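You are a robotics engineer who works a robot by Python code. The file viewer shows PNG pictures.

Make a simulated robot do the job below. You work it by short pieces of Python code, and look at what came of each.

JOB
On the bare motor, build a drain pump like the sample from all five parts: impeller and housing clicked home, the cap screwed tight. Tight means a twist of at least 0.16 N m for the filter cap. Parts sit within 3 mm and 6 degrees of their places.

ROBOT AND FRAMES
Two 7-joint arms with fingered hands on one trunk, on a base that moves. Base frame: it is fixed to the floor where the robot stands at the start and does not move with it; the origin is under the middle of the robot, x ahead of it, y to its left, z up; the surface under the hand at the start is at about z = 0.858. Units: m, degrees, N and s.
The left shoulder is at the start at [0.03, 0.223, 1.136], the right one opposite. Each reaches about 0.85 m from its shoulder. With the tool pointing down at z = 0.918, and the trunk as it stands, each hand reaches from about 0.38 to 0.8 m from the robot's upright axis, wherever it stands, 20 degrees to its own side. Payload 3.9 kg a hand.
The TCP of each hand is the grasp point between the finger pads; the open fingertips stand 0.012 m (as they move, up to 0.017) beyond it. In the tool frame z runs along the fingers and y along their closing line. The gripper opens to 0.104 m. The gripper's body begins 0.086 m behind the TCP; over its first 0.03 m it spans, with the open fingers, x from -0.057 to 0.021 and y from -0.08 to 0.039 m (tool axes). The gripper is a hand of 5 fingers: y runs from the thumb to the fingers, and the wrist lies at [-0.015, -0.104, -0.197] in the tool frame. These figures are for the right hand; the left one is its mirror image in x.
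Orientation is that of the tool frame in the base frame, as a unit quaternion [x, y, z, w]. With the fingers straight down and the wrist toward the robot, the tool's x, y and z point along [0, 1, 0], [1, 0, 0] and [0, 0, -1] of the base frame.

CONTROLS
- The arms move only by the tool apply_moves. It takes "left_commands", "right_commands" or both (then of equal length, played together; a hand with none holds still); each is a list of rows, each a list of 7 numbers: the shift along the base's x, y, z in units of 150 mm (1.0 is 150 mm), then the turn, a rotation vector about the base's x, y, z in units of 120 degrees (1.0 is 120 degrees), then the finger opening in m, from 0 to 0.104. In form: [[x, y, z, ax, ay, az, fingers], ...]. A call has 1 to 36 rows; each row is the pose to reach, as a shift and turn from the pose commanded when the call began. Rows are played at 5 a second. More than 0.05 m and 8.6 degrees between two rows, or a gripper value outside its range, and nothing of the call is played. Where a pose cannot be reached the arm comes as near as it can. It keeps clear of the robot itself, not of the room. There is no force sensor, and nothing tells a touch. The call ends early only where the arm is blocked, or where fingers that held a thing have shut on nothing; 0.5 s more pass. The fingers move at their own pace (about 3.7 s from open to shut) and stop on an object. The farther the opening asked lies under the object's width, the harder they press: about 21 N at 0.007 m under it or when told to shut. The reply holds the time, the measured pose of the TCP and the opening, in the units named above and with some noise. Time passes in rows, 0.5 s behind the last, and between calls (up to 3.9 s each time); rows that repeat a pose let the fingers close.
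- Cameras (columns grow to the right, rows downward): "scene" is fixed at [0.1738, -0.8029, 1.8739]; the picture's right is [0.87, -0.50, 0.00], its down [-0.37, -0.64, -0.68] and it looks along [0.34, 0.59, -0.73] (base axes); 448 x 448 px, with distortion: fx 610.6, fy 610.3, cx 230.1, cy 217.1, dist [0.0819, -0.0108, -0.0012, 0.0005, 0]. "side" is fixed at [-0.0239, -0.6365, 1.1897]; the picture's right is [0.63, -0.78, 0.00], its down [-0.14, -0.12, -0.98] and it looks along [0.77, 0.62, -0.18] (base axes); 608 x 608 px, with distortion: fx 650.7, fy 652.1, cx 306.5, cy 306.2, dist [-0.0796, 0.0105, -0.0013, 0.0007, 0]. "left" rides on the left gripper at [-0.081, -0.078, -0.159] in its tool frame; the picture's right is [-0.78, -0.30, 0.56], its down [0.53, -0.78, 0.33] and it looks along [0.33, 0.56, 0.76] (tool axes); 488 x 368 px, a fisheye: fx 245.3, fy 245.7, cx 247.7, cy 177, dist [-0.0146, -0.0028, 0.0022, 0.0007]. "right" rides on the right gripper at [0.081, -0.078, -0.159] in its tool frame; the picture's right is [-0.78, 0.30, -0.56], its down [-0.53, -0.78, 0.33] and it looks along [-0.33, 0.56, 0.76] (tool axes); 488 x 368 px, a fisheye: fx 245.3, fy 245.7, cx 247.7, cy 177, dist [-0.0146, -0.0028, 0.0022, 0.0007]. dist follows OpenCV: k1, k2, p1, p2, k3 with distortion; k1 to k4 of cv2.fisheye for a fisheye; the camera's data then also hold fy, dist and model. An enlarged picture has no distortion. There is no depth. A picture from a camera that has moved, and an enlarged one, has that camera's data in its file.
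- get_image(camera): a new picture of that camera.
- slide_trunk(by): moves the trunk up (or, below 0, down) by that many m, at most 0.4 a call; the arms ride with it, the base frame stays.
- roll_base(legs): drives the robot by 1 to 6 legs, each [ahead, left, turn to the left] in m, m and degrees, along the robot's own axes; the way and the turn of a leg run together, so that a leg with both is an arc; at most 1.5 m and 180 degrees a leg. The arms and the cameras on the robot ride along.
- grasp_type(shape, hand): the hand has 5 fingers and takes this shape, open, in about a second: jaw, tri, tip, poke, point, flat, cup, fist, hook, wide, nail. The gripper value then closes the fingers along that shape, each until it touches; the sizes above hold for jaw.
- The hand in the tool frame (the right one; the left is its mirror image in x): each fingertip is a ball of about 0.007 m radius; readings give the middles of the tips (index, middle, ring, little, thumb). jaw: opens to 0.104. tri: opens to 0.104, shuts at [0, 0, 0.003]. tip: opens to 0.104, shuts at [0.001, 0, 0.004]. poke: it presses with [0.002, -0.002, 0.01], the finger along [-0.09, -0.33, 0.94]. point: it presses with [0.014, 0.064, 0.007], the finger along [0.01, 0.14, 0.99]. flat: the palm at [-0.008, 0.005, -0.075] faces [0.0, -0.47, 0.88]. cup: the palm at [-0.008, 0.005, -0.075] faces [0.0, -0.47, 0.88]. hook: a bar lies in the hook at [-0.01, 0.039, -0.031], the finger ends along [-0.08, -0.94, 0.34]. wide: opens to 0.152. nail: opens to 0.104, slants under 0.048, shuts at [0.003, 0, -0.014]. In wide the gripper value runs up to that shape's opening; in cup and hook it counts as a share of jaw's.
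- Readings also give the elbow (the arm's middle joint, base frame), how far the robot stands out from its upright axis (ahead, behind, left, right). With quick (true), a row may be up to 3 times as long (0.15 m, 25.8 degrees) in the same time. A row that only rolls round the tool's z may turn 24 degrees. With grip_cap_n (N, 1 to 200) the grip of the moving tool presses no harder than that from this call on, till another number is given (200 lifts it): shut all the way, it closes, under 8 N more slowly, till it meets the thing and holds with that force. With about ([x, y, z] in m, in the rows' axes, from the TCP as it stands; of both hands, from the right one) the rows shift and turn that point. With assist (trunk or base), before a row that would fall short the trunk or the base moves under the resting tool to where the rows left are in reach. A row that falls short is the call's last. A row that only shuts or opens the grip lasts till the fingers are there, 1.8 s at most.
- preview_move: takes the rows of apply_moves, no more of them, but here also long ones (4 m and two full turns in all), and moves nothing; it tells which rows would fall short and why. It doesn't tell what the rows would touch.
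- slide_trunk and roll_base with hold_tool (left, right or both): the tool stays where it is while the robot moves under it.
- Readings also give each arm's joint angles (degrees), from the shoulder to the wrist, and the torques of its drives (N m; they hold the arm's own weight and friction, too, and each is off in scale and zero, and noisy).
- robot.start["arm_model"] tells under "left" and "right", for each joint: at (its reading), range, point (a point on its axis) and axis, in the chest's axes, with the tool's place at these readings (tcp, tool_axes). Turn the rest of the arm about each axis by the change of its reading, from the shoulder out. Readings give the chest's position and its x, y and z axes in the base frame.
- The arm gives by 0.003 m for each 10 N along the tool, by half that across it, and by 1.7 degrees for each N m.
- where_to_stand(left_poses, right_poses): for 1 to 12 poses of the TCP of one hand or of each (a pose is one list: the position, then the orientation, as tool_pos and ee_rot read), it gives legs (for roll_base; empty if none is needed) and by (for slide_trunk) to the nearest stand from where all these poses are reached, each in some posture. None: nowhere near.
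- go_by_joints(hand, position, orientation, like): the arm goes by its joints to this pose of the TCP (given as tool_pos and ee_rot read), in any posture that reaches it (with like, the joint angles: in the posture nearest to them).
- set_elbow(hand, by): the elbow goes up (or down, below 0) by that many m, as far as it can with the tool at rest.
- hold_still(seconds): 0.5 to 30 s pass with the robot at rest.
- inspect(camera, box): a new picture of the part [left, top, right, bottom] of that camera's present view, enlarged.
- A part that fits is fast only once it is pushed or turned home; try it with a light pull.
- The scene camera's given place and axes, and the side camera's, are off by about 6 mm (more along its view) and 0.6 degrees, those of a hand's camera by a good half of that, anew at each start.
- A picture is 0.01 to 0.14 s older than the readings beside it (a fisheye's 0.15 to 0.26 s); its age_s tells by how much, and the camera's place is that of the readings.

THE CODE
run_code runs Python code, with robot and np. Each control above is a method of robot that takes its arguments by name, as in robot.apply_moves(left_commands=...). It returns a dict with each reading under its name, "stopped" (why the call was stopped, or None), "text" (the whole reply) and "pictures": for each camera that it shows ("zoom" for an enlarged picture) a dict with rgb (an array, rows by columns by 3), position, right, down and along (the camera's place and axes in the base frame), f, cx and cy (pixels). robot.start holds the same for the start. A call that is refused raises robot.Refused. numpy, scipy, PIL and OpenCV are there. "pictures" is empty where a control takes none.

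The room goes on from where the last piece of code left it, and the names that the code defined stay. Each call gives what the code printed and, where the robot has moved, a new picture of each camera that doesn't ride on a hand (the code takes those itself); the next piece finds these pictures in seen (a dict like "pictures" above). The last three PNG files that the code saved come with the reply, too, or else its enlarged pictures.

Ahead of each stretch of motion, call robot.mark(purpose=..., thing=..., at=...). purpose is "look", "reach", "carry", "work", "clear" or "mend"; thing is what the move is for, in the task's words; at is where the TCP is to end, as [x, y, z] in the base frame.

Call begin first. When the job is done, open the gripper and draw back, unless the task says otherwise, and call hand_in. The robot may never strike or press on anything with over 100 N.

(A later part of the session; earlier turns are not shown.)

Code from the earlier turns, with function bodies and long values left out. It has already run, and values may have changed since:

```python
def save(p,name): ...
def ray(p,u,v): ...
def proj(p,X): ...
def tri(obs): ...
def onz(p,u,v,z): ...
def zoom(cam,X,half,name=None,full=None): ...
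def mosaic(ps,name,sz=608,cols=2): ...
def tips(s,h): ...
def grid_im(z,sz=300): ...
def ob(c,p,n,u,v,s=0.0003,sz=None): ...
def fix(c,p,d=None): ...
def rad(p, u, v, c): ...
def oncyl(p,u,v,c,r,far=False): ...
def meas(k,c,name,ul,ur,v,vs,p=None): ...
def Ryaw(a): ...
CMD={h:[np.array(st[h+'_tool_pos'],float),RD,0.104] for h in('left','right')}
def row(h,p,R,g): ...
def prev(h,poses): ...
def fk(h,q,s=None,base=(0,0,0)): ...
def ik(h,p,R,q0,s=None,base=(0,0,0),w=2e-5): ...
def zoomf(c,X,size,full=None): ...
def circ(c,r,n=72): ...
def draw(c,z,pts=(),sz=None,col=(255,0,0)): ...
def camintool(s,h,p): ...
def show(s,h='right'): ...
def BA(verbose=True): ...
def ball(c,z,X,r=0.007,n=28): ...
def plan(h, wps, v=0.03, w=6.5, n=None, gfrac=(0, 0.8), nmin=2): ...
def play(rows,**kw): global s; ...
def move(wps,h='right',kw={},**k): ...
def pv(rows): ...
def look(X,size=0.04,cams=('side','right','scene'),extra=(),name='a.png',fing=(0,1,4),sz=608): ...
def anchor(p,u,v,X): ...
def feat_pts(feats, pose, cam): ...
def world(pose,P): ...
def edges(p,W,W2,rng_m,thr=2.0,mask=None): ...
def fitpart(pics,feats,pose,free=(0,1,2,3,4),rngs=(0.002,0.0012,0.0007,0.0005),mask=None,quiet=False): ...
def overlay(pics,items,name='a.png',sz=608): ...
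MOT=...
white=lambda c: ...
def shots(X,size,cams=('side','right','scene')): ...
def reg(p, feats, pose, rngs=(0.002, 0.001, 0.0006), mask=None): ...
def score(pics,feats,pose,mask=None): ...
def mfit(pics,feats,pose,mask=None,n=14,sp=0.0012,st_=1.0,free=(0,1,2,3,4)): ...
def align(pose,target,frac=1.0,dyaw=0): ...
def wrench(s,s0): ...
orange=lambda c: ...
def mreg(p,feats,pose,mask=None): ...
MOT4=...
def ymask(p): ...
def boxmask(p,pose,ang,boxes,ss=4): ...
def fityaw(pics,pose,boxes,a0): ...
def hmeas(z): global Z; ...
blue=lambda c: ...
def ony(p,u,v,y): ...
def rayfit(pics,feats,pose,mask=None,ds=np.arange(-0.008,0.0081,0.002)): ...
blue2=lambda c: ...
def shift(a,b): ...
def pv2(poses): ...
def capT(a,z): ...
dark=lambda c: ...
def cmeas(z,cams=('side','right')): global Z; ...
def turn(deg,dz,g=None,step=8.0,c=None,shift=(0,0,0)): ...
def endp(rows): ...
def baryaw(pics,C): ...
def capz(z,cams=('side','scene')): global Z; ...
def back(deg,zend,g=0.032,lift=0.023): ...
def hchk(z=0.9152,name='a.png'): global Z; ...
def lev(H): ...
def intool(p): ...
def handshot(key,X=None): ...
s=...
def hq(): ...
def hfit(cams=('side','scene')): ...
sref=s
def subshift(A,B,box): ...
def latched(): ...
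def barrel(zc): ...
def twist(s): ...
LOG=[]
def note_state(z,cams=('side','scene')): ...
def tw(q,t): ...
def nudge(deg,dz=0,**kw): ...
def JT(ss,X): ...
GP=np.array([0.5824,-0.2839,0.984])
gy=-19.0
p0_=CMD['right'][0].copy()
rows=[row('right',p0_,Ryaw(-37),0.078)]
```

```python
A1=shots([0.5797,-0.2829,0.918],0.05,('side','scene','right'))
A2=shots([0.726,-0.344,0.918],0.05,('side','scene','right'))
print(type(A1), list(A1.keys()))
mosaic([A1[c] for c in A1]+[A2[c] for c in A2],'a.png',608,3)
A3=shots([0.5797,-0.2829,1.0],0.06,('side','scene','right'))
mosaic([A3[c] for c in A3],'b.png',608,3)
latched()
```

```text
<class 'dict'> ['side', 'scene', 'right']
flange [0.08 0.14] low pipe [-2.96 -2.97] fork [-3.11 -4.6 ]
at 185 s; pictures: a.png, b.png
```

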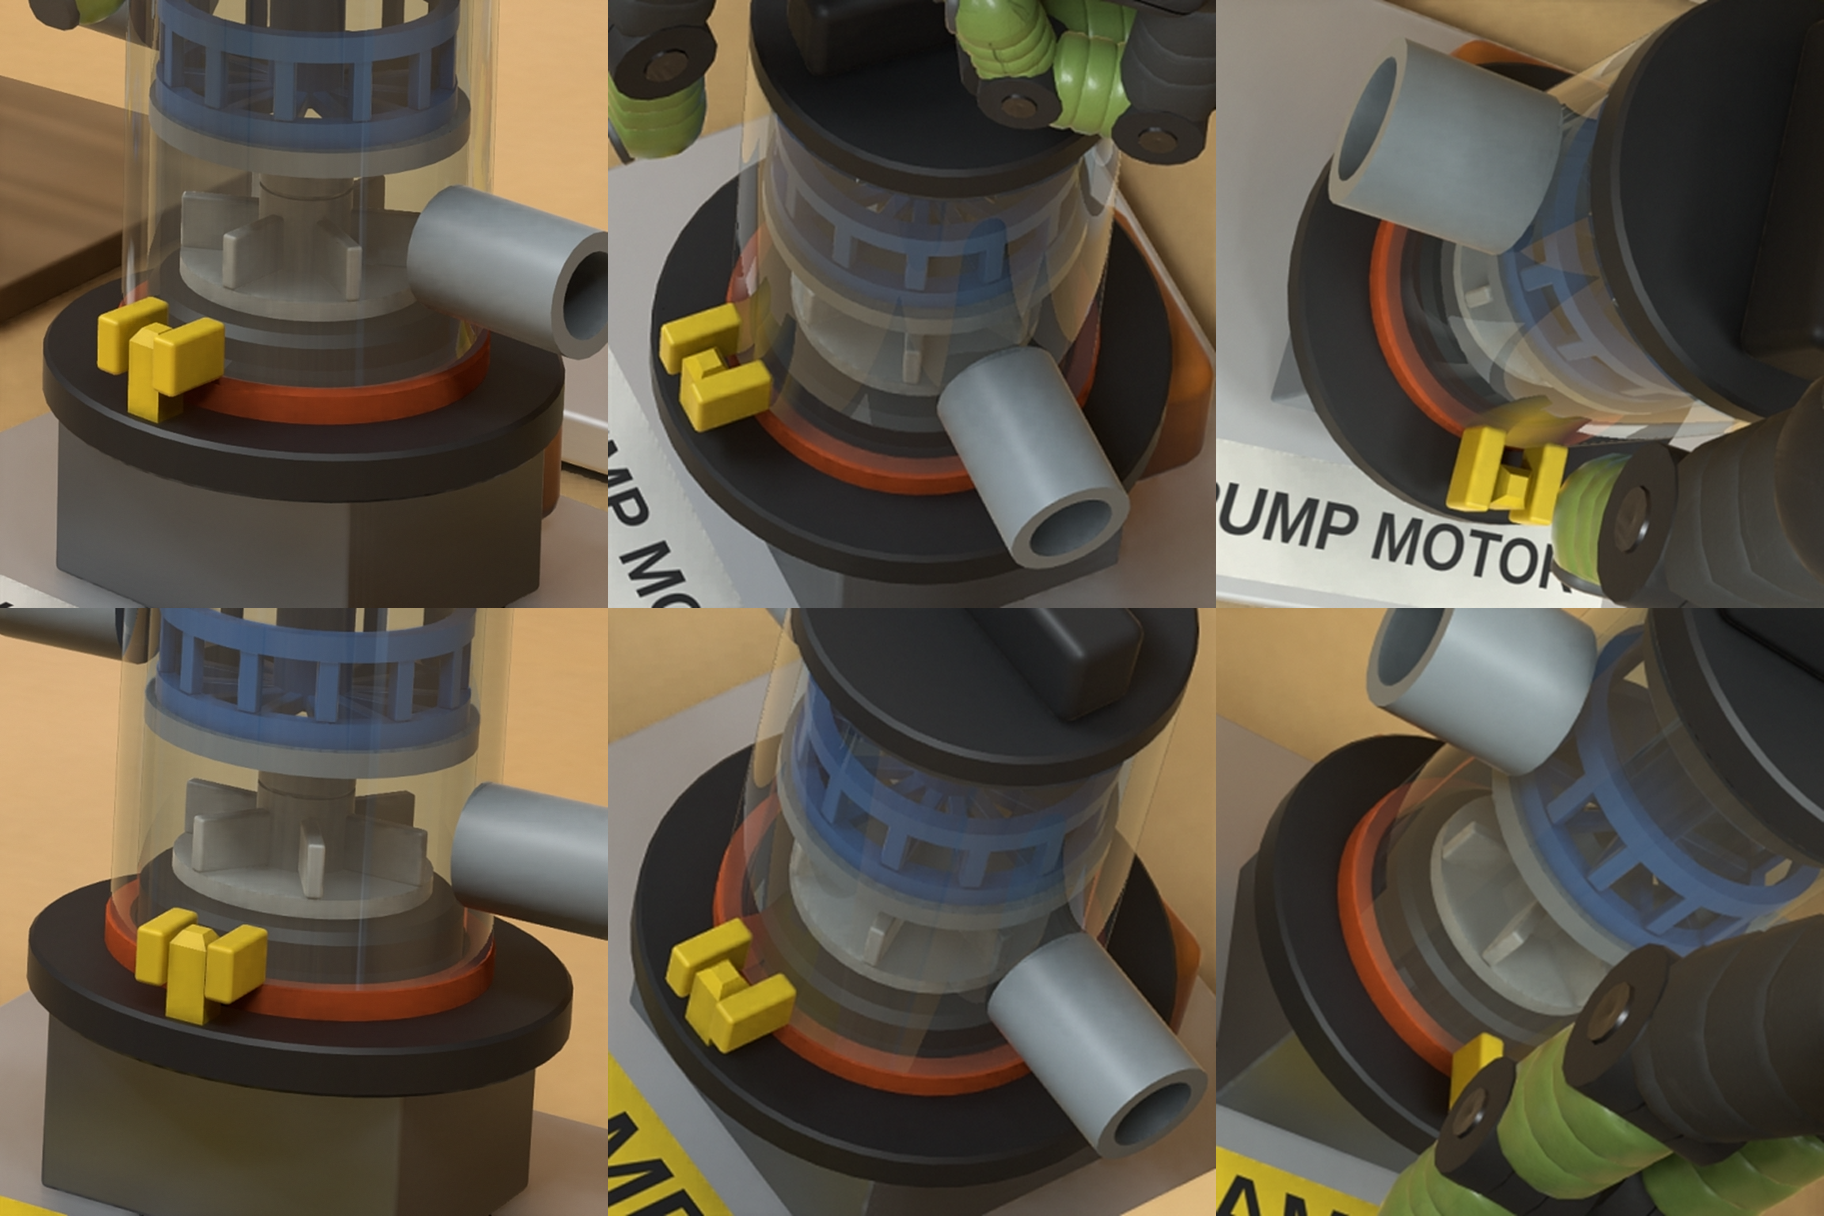

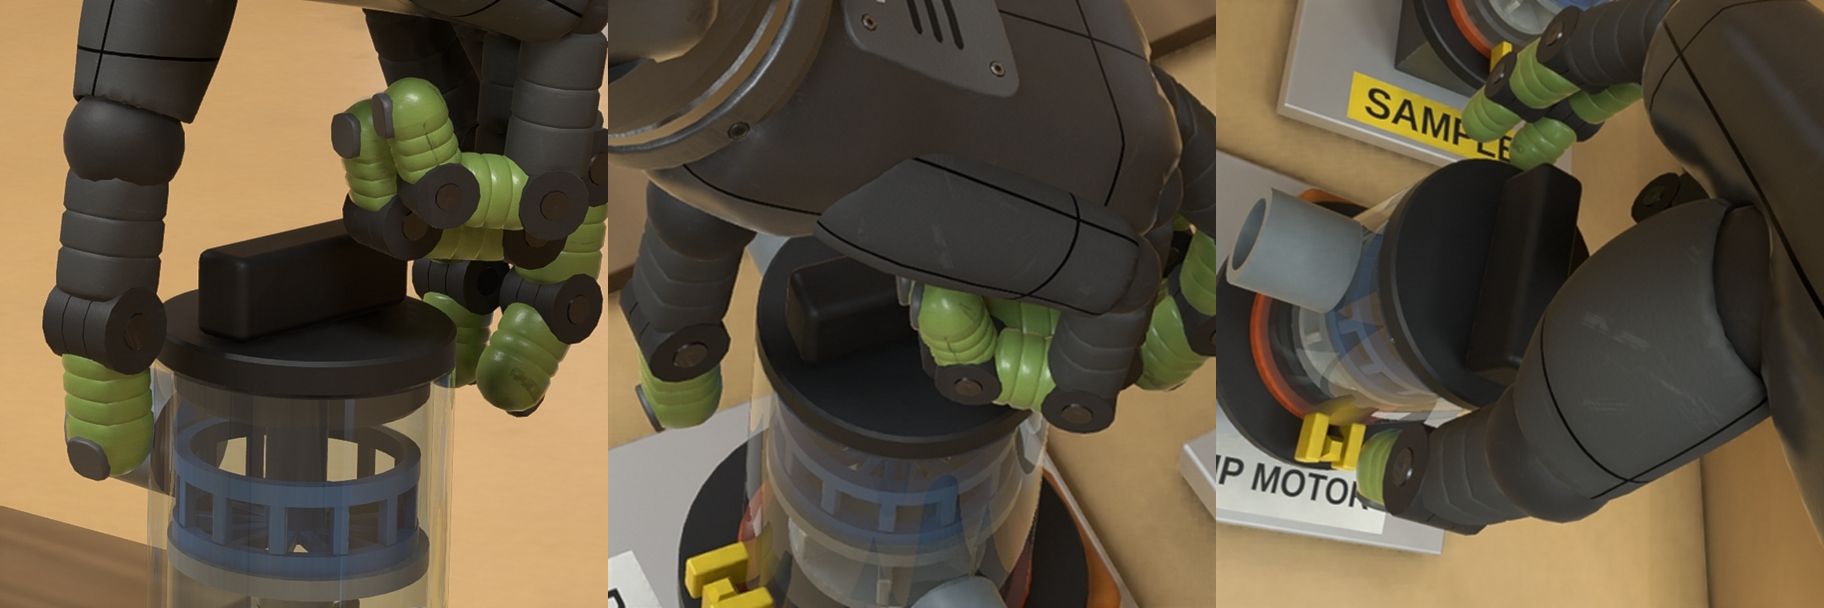

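```python
sopen2=s
robot.mark(purpose='mend',thing='housing',at=GP.tolist())
rows=[row('right',GP,Ryaw(gy),0.0)]*2
play({'right':rows},grip_cap_n=18)
wrench(s,sopen2)
latched()
H28=hchk(0.916)
```

```text
right cmd [ 0.5824 -0.2839  0.984 ] [-19.   0.  -0.]
t 187.6 stopped None pos [0.582, -0.2844, 0.9836] yaw,ry,rx [-19.06   0.16   0.03] grip 0.0484
 q [128.5, 64.6, -123.7, 111.9, 67.6, -67.7, 70.6] tau [11.06, -5.93, 6.3, -1.11, -0.81, 0.25, 0.04] elbow [0.2434, -0.4548, 1.2139] chest [0.0693, 0.0587, 1.1383]
 tips [[0.0096, 0.0285, 0.0046], [-0.0076, 0.0312, 0.004], [-0.0249, -0.0072, -0.0622], [-0.0363, -0.0087, -0.0669], [-0.0005, -0.0356, 0.003]]
dtau [-0.25 -0.89 -0.39 -0.26  0.01  0.12  0.  ] force by hand [ 1.   0.3 -1.2]
flange [0.07 0.15] low pipe [-1.73 -3.04] fork [-2.16 -5.34]
 score 241 [0.5799, -0.28345, 0.9162] tilt [-0.01 -0.1 ] to motor mm [-0.04 -0.82  6.17]
 score 240 [0.57997, -0.28354, 0.91622] tilt [-0.11 -0.19] to motor mm [ 0.03 -0.92  6.19]
 score 239 [0.57986, -0.28358, 0.91618] tilt [-0.16 -0.04] to motor mm [-0.08 -0.95  6.14]
lug [(np.float64(171.2), np.float64(0.83)), (np.float64(172.0), np.float64(0.87))]
at 188 s; pictures: scene, side, a.png
```

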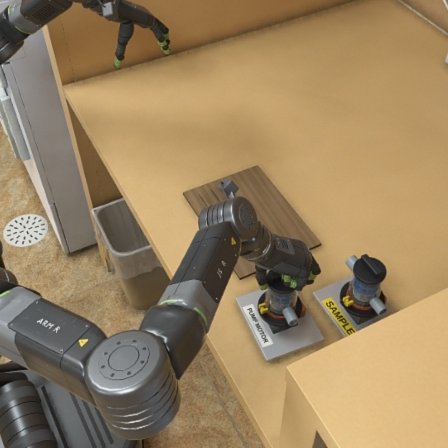

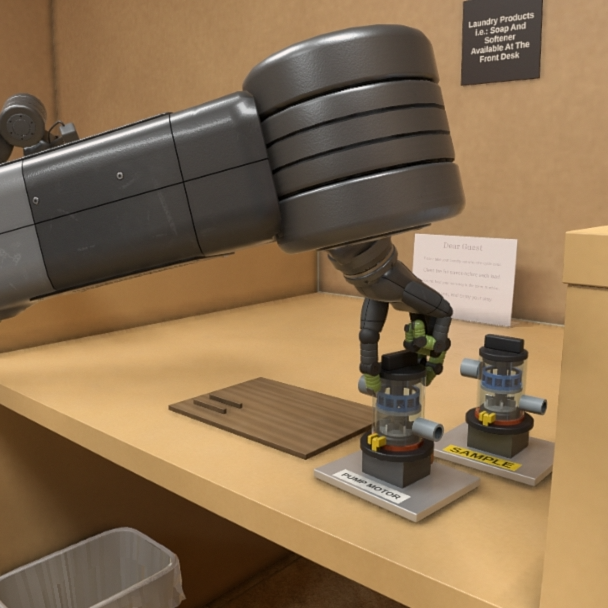

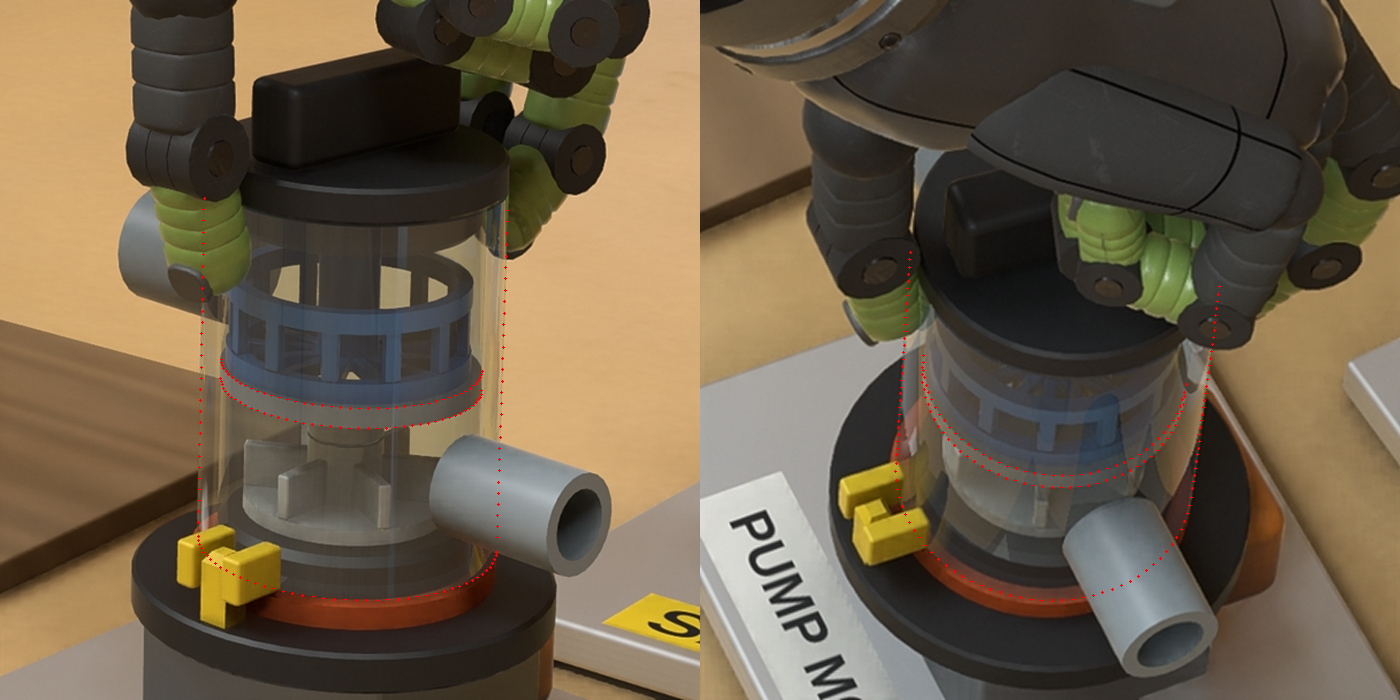

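```python
PP=GP+[0,0.0006,-0.010]
robot.mark(purpose='mend',thing='housing',at=PP.tolist())
rows=[row('right',GP+[0,0.0006,-d_],Ryaw(gy+1.0),0.0) for d_ in (0.0015,0.004,0.007,0.010)]
play({'right':rows})
wrench(s,sopen2)
latched()
H29=hchk(0.915)
```

```text
right cmd [ 0.5824 -0.2833  0.974 ] [-18.   0.  -0.]
t 188.8 stopped None pos [0.5834, -0.2821, 0.9813] yaw,ry,rx [-17.98  -0.23  -0.12] grip 0.0486
 q [127.8, 64.9, -123.5, 112.0, 66.8, -66.6, 70.0] tau [5.73, -5.21, 2.61, -0.12, 0.08, 0.26, -0.07] elbow [0.2405, -0.453, 1.2132] chest [0.0671, 0.0595, 1.1388]
 tips [[0.0096, 0.0285, 0.0046], [-0.0089, 0.0306, 0.004], [-0.0251, -0.0056, -0.0651], [-0.0375, -0.0052, -0.0705], [0.0003, -0.0366, 0.0026]]
dtau [-5.58 -0.17 -4.08  0.73  0.9   0.13 -0.11] force by hand [  3.1   1.7 -12.7]
flange [0.09 0.14] low pipe [-2.43  0.16] fork [-1.86 -1.78]
 score 240 [0.57981, -0.28343, 0.91523] tilt [-0.39 -0.07] to motor mm [-0.12 -0.8   5.2 ]
 score 237 [0.57967, -0.2835, 0.91514] tilt [-0.52  0.15] to motor mm [-0.26 -0.87  5.11]
 score 237 [0.57964, -0.28356, 0.91512] tilt [-0.58  0.19] to motor mm [-0.29 -0.94  5.09]
lug [(np.float64(171.0), np.float64(0.84)), (np.float64(171.4), np.float64(0.87))]
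at 189 s; pictures: scene, side, a.png
```

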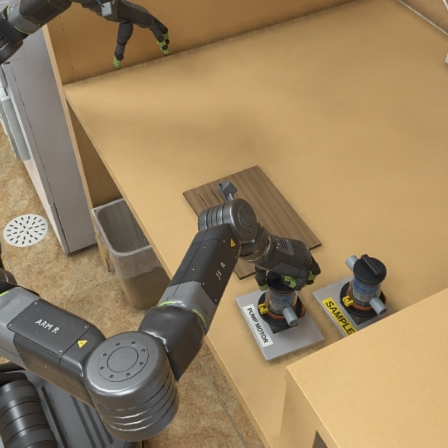

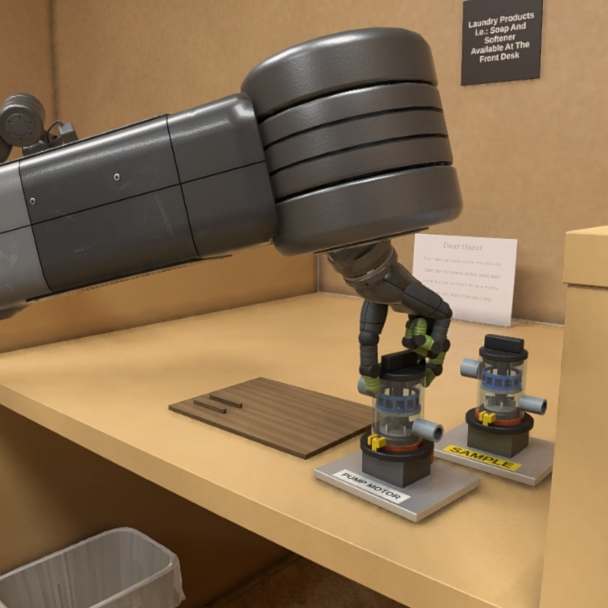

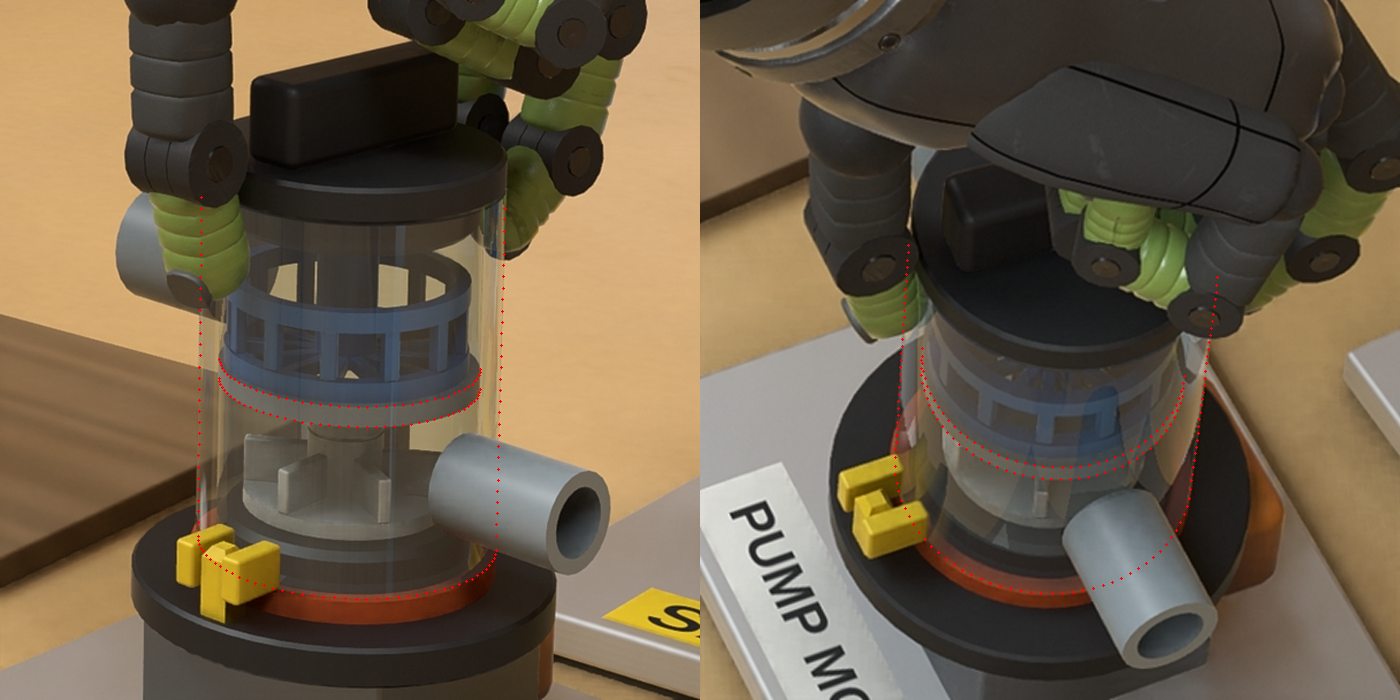

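```python
PP=GP+[-0.0008,0.0003,-0.015]
robot.mark(purpose='mend',thing='housing',at=PP.tolist())
rows=[row('right',GP+[-0.0004,0.0005,-0.0125],Ryaw(gy+1.5),0.0),row('right',PP,Ryaw(gy+2.0),0.0)]
play({'right':rows})
wrench(s,sopen2)
latched()
H30=hchk(0.915)
```

```text
right cmd [ 0.5816 -0.2836  0.969 ] [-17.   0.  -0.]
t 189.6 stopped None pos [0.583, -0.283, 0.9817] yaw,ry,rx [-17.15  -0.41   0.02] grip 0.0482
 q [127.6, 65.3, -123.4, 112.0, 66.9, -65.9, 68.9] tau [3.0, -5.89, 0.1, 1.33, 1.31, -0.09, -0.25] elbow [0.2419, -0.4513, 1.2107] chest [0.0668, 0.0596, 1.1388]
 tips [[0.0096, 0.0285, 0.0046], [-0.0094, 0.0295, 0.0039], [-0.0251, -0.0056, -0.0651], [-0.0375, -0.0052, -0.0705], [-0.0007, -0.0361, 0.003]]
dtau [-8.31 -0.85 -6.59  2.18  2.13 -0.22 -0.29] force by hand [ -0.8   3.8 -17.8]
flange [0.05 0.16] low pipe [-2.41  0.15] fork [-1.88 -1.74]
 score 239 [0.57968, -0.28358, 0.91514] tilt [-0.6   0.12] to motor mm [-0.25 -0.95  5.11]
 score 239 [0.57976, -0.28352, 0.91521] tilt [-0.5  -0.02] to motor mm [-0.17 -0.89  5.18]
 score 238 [0.57966, -0.28343, 0.91515] tilt [-0.44  0.15] to motor mm [-0.27 -0.8   5.12]
lug [(np.float64(170.8), np.float64(0.84)), (np.float64(172.0), np.float64(0.87))]
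at 190 s; pictures: scene, side, a.png
```

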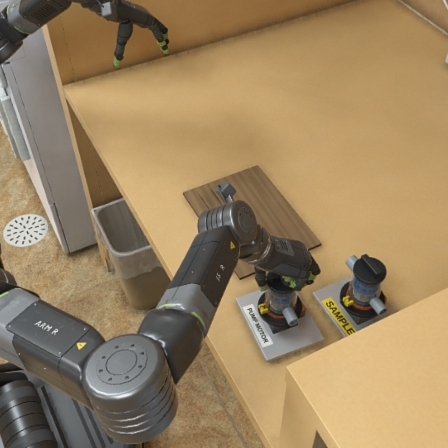

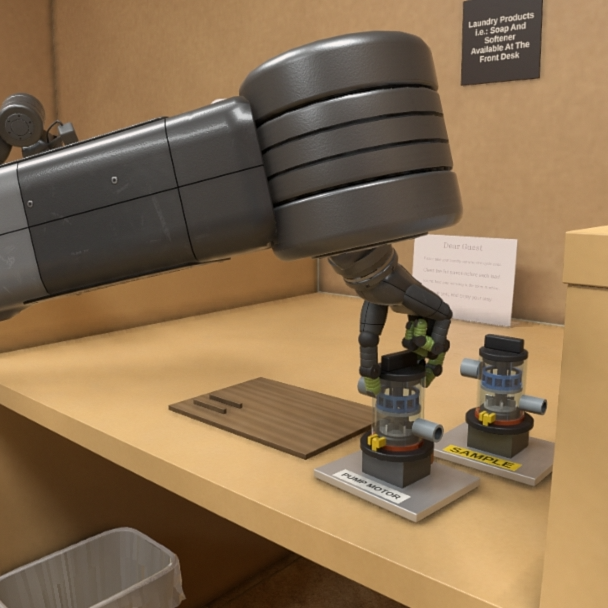

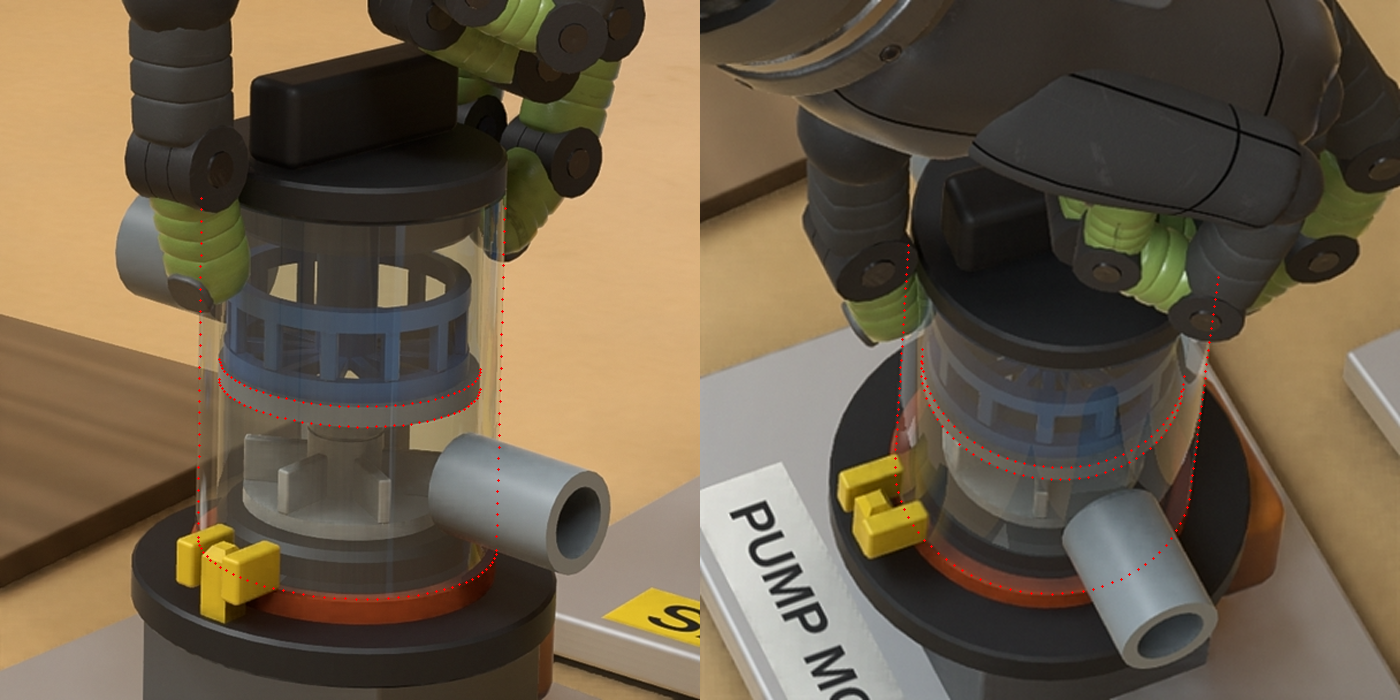

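```python
PU=GP+[0,0.0005,0.003]
robot.mark(purpose='work',thing='housing',at=PU.tolist())
rows=[row('right',GP+[0,0.0005,d_],Ryaw(gy+0.5),0.0) for d_ in (-0.008,-0.002,0.001,0.003)]
play({'right':rows})
wrench(s,sopen2)
latched()
H31=hchk(0.915)
```

```text
right cmd [ 0.5824 -0.2834  0.987 ] [-18.5   0.   -0. ]
t 190.9 stopped None pos [0.5819, -0.2831, 0.9876] yaw,ry,rx [-18.55  -0.07  -0.09] grip 0.0477
 q [128.1, 64.9, -122.6, 112.1, 67.7, -68.0, 69.7] tau [11.06, -6.15, 6.51, -1.82, -0.73, 0.41, -0.06] elbow [0.2443, -0.4531, 1.2122] chest [0.0693, 0.0602, 1.1378]
 tips [[0.0096, 0.0285, 0.0046], [-0.0089, 0.0305, 0.0038], [-0.0251, -0.0056, -0.0651], [-0.0375, -0.0052, -0.0705], [-0.0007, -0.0361, 0.003]]
dtau [-0.25 -1.11 -0.18 -0.97  0.09  0.28 -0.1 ] force by hand [ 1.3  0.7 -1.3]
flange [0.07 0.13] low pipe [ -2.95 -21.87] fork [-2.68 10.61]
 score 180 [0.58151, -0.27985, 0.91521] tilt [0.93 0.04] to motor mm [1.57 2.77 5.18]
 score 178 [0.58195, -0.28061, 0.91521] tilt [-0.11 -0.6 ] to motor mm [2.02 2.02 5.17]
 score 178 [0.58195, -0.28061, 0.9152] tilt [-0.13 -0.6 ] to motor mm [2.01 2.02 5.16]
lug [(np.float64(169.0), np.float64(0.82)), (np.float64(173.2), np.float64(0.93))]
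at 191 s; pictures: scene, side, a.png
```

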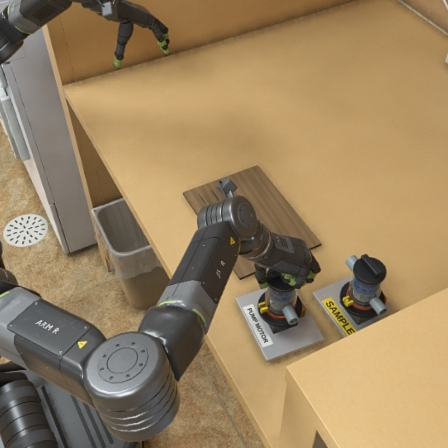

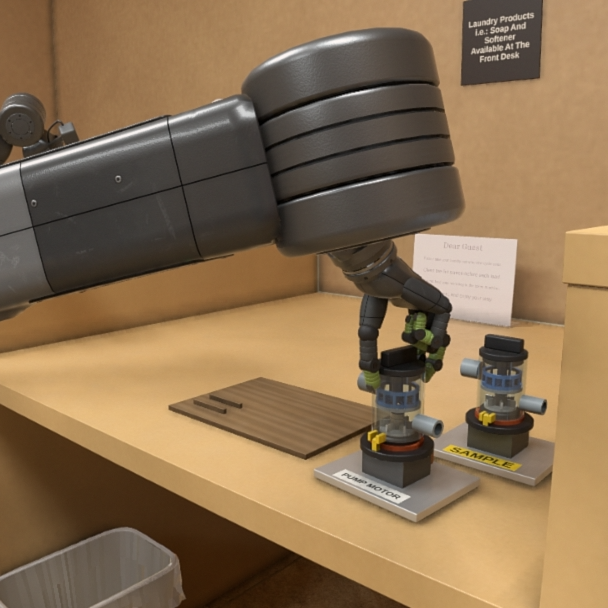

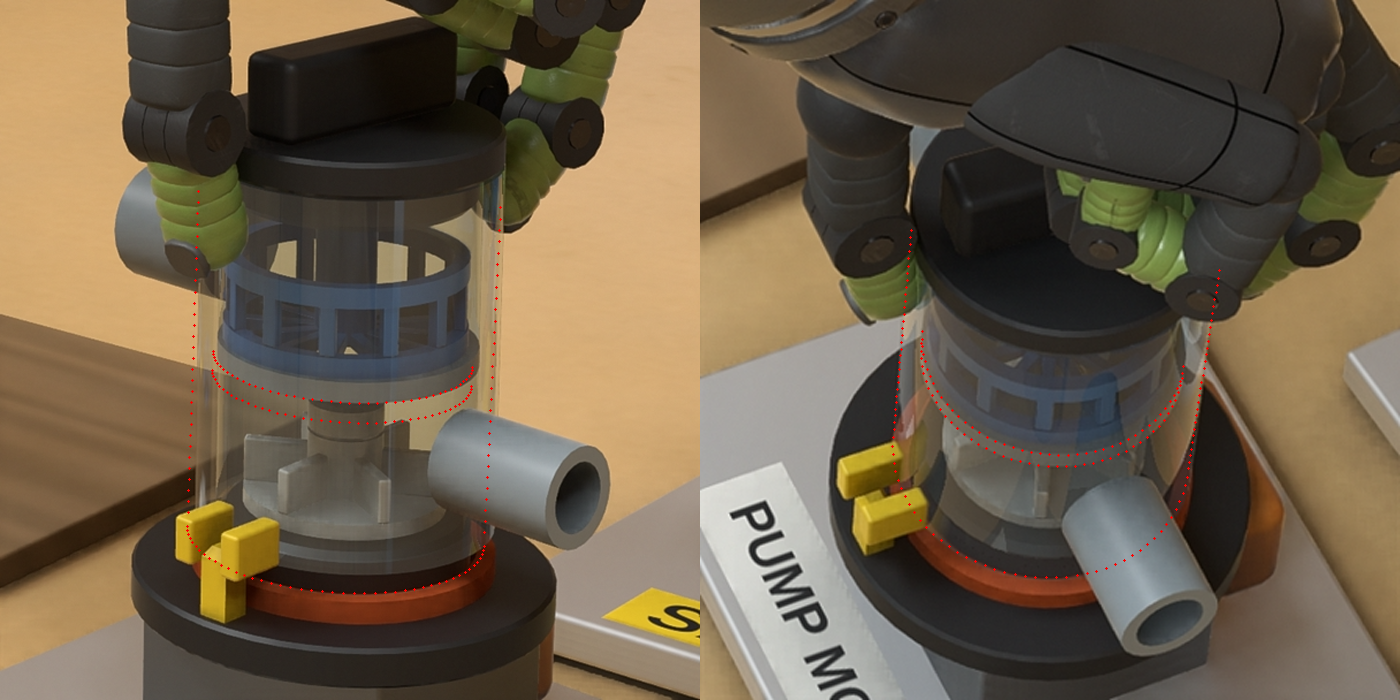

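```python
H31=hchk(0.920)
print(H31)
A1=shots([0.5797,-0.2829,0.918],0.042,('side','scene','right'))
mosaic([A1[c] for c in A1],'b.png',608,3)
print(MOT, MOT4)
```

```text
score 254 [0.57952, -0.28322, 0.92026] tilt [-0.16 -0.33] to motor mm [-0.41 -0.59 10.23]
 score 254 [0.57949, -0.28323, 0.92025] tilt [-0.18 -0.28] to motor mm [-0.45 -0.6  10.22]
 score 252 [0.57963, -0.28327, 0.9203] tilt [-0.19 -0.46] to motor mm [-0.3  -0.64 10.26]
lug [(np.float64(171.0), np.float64(0.86)), (np.float64(172.4), np.float64(0.92))]
[ 0.5795 -0.2832  0.9203 -0.0029 -0.0058]
[('s', 0.003, 0.015, 0.026), ('c', 0.042, -0.0008, 'near'), ('c', 0.042, -0.0073, 'near'), ('c', 0.0249, 0.011, 'near'), ('c', 0.0235, 0.0125, 'near'), ('s', 0.042, -0.0065, -0.0015), ('c', 0.0415, -0.0002, 'far')] [('c', 0.042, -0.0008, 'near'), ('c', 0.042, -0.0073, 'near'), ('s', 0.042, -0.0065, -0.0015), ('c', 0.0415, -0.0002, 'far'), ('c', 0.03, 0.0, 'near'), ('c', 0.03, 0.0046, 'near')]
at 191 s; pictures: a.png, b.png
```

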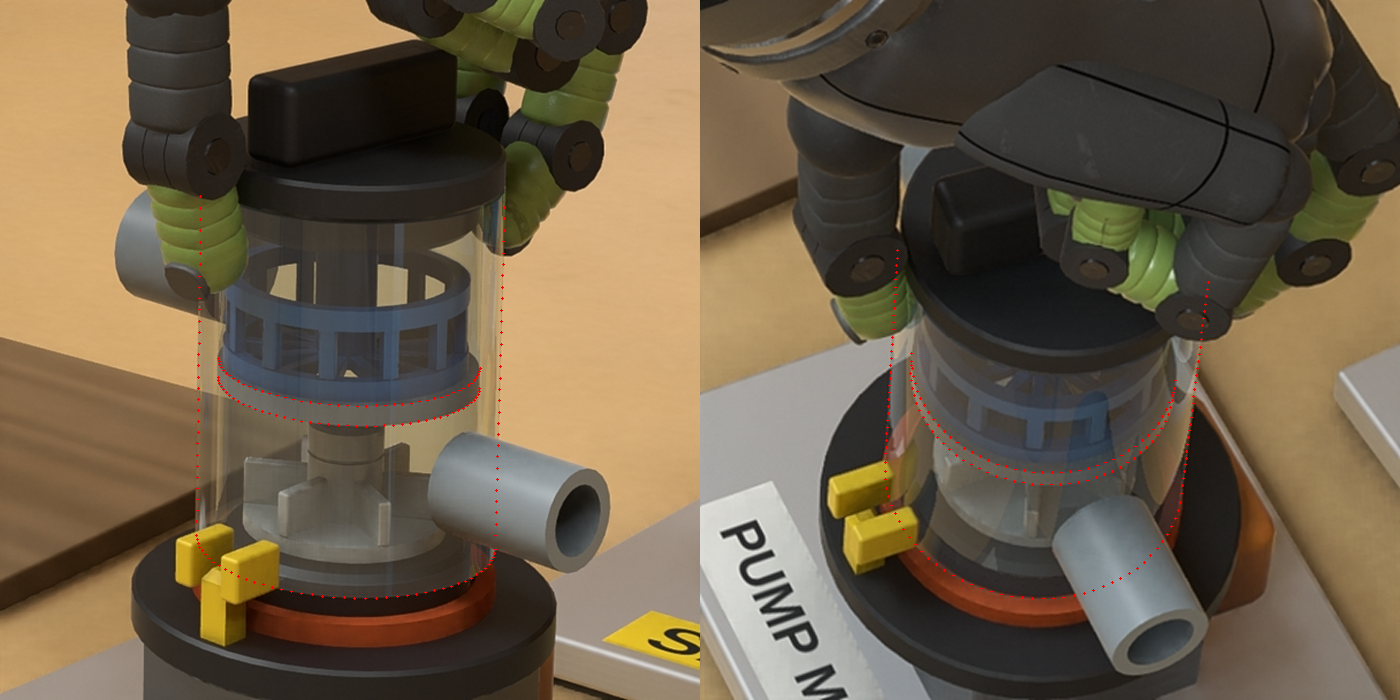

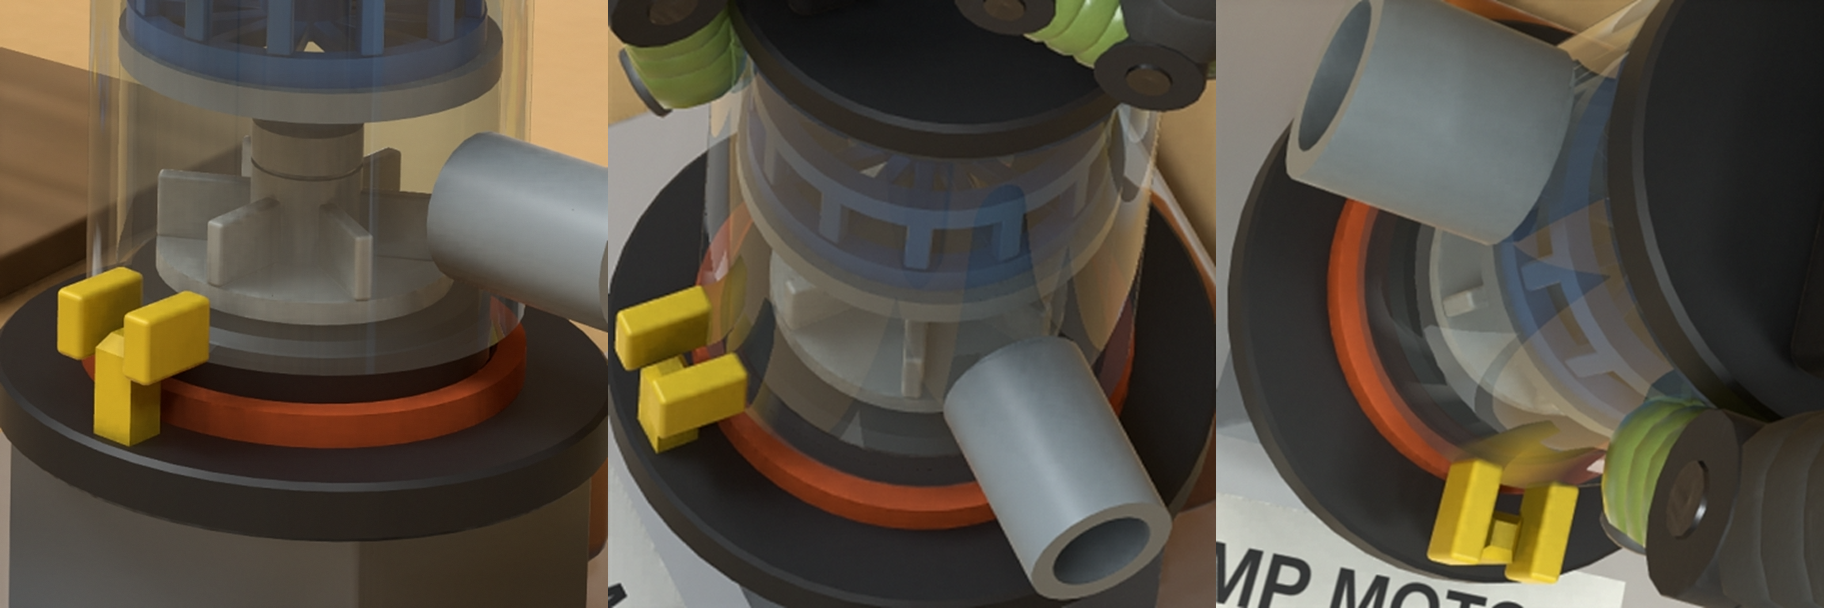

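```python
base=np.array([0.5826,-0.2830,0.987]); gy2=-17.0   # housing z 0.9203 at this command
robot.mark(purpose='mend',thing='housing',at=(base+[0,0,0.004]).tolist())
rows=[row('right',base+[-0.0002,-0.0004,0.005],Ryaw(-18.3),0.0)]
rows+=[row('right',base+[0,0,d_],Ryaw(gy2),0.0) for d_ in (0.014,0.023,0.027,0.023,0.014,0.007,0.004)]
play({'right':rows})
sfree=s
H32=hchk(0.9243)
A1=shots([0.5797,-0.2829,0.918],0.042,('side','scene','right'))
mosaic([A1[c] for c in A1],'b.png',608,3)
```

```text
right cmd [ 0.5826 -0.283   0.991 ] [-17.   0.  -0.]
t 192.8 stopped None pos [0.583, -0.2842, 0.9912] yaw,ry,rx [-16.83   0.09  -0.07] grip 0.0477
 q [127.5, 65.5, -121.1, 111.7, 68.5, -68.0, 67.1] tau [11.49, -5.38, 6.87, -1.1, -0.88, 0.37, 0.01] elbow [0.2408, -0.455, 1.2123] chest [0.0697, 0.06, 1.1378]
 tips [[0.0096, 0.0285, 0.0046], [-0.0087, 0.0299, 0.0045], [-0.0251, -0.0056, -0.0651], [-0.0375, -0.0052, -0.0705], [0.001, -0.0355, 0.0032]]
 score 258 [0.58041, -0.28255, 0.92356] tilt [ 0.04 -0.03] to motor mm [ 0.48  0.08 13.53]
 score 258 [0.5804, -0.28255, 0.92356] tilt [ 0.03 -0.02] to motor mm [ 0.47  0.08 13.52]
 score 257 [0.58042, -0.28252, 0.92354] tilt [ 0.05 -0.01] to motor mm [ 0.49  0.11 13.51]
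lug [(np.float64(171.8), np.float64(0.86)), (np.float64(172.6), np.float64(0.91))]
at 193 s; pictures: scene, side, a.png, b.png
```

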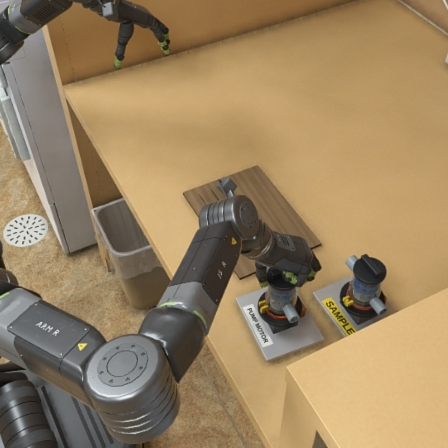

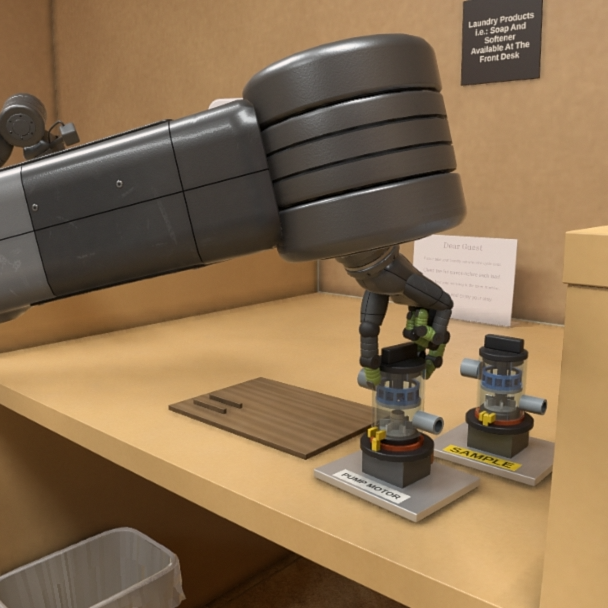

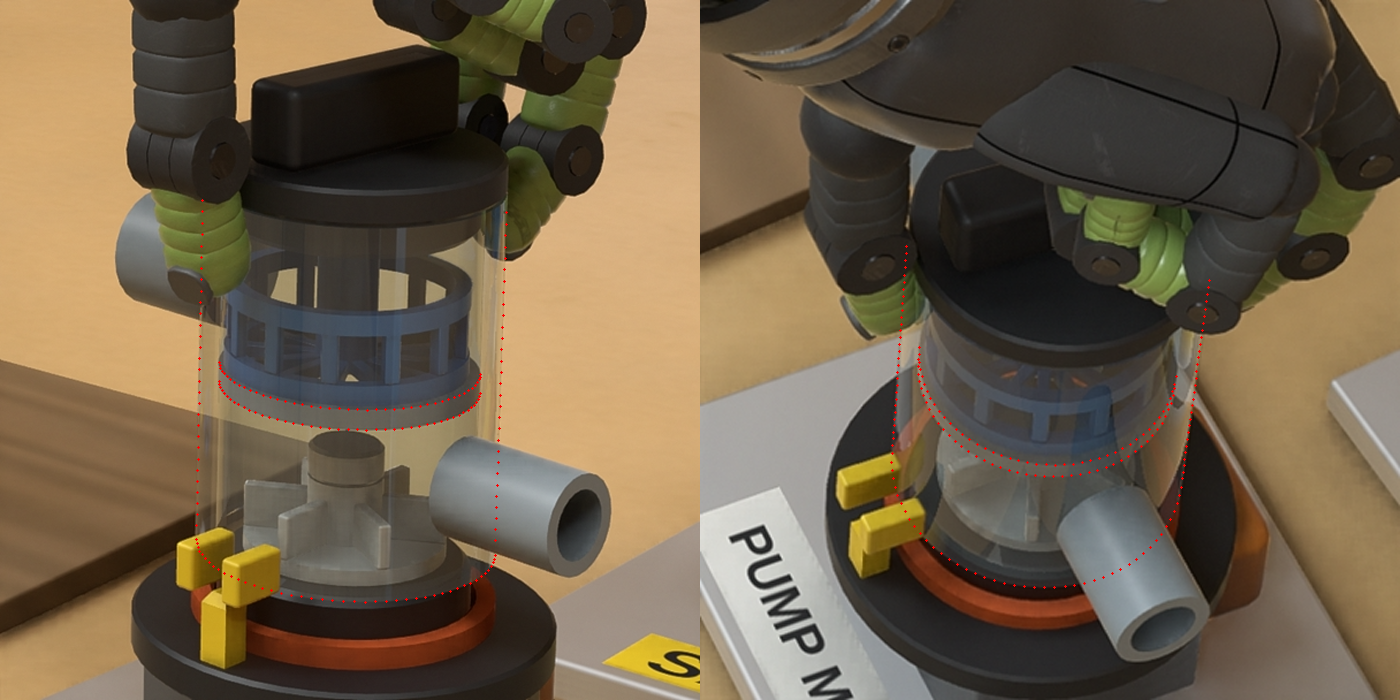

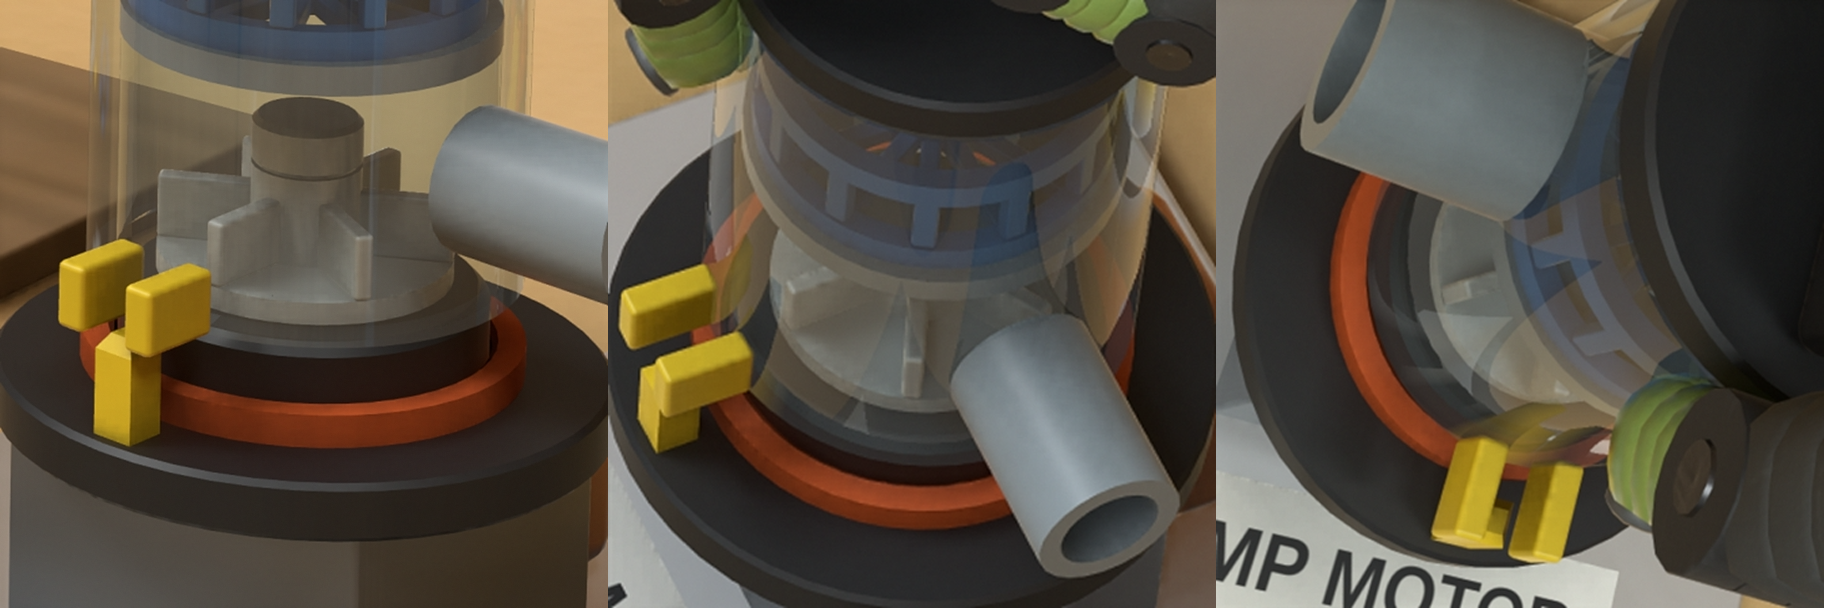

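```python
B2_=np.array([0.5819,-0.2833,0.9824]); gy3=-16.4
robot.mark(purpose='mend',thing='housing',at=(B2_+[0,0,-0.011]).tolist())
rows=[row('right',B2_+[0,0,d_],Ryaw(gy3),0.0) for d_ in (0.0065,0.0035,0.0005,-0.003,-0.007,-0.011)]
play({'right':rows})
wrench(s,sfree)
latched()
H33=hchk(0.915)
```

```text
right cmd [ 0.5819 -0.2833  0.9714] [-16.4   0.   -0. ]
t 194.3 stopped None pos [0.5823, -0.2834, 0.9809] yaw,ry,rx [-16.58  -0.23  -0.12] grip 0.0478
 q [127.2, 65.5, -122.9, 112.0, 67.0, -65.9, 68.1] tau [4.32, -5.86, 1.91, 0.65, 0.8, 0.09, -0.13] elbow [0.2394, -0.4544, 1.2074] chest [0.0672, 0.0594, 1.1382]
 tips [[0.0096, 0.0285, 0.0046], [-0.0087, 0.0299, 0.0045], [-0.0251, -0.0056, -0.0651], [-0.0375, -0.0052, -0.0705], [0.001, -0.0355, 0.0032]]
dtau [-7.17 -0.48 -4.96  1.75  1.68 -0.28 -0.14] force by hand [ -0.7   2.9 -14.3]
flange [0.08 0.14] low pipe [-1.63  0.53] fork [-1.11 -0.38]
 score 237 [0.57921, -0.28314, 0.91473] tilt [-0.4   0.61] to motor mm [-0.72 -0.51  4.7 ]
 score 237 [0.57931, -0.28321, 0.91476] tilt [-0.46  0.49] to motor mm [-0.63 -0.58  4.73]
 score 236 [0.5791, -0.28306, 0.9147] tilt [-0.35  0.76] to motor mm [-0.83 -0.43  4.66]
lug [(np.float64(172.4), np.float64(0.84)), (np.float64(172.6), np.float64(0.86))]
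at 194 s; pictures: scene, side, a.png
```

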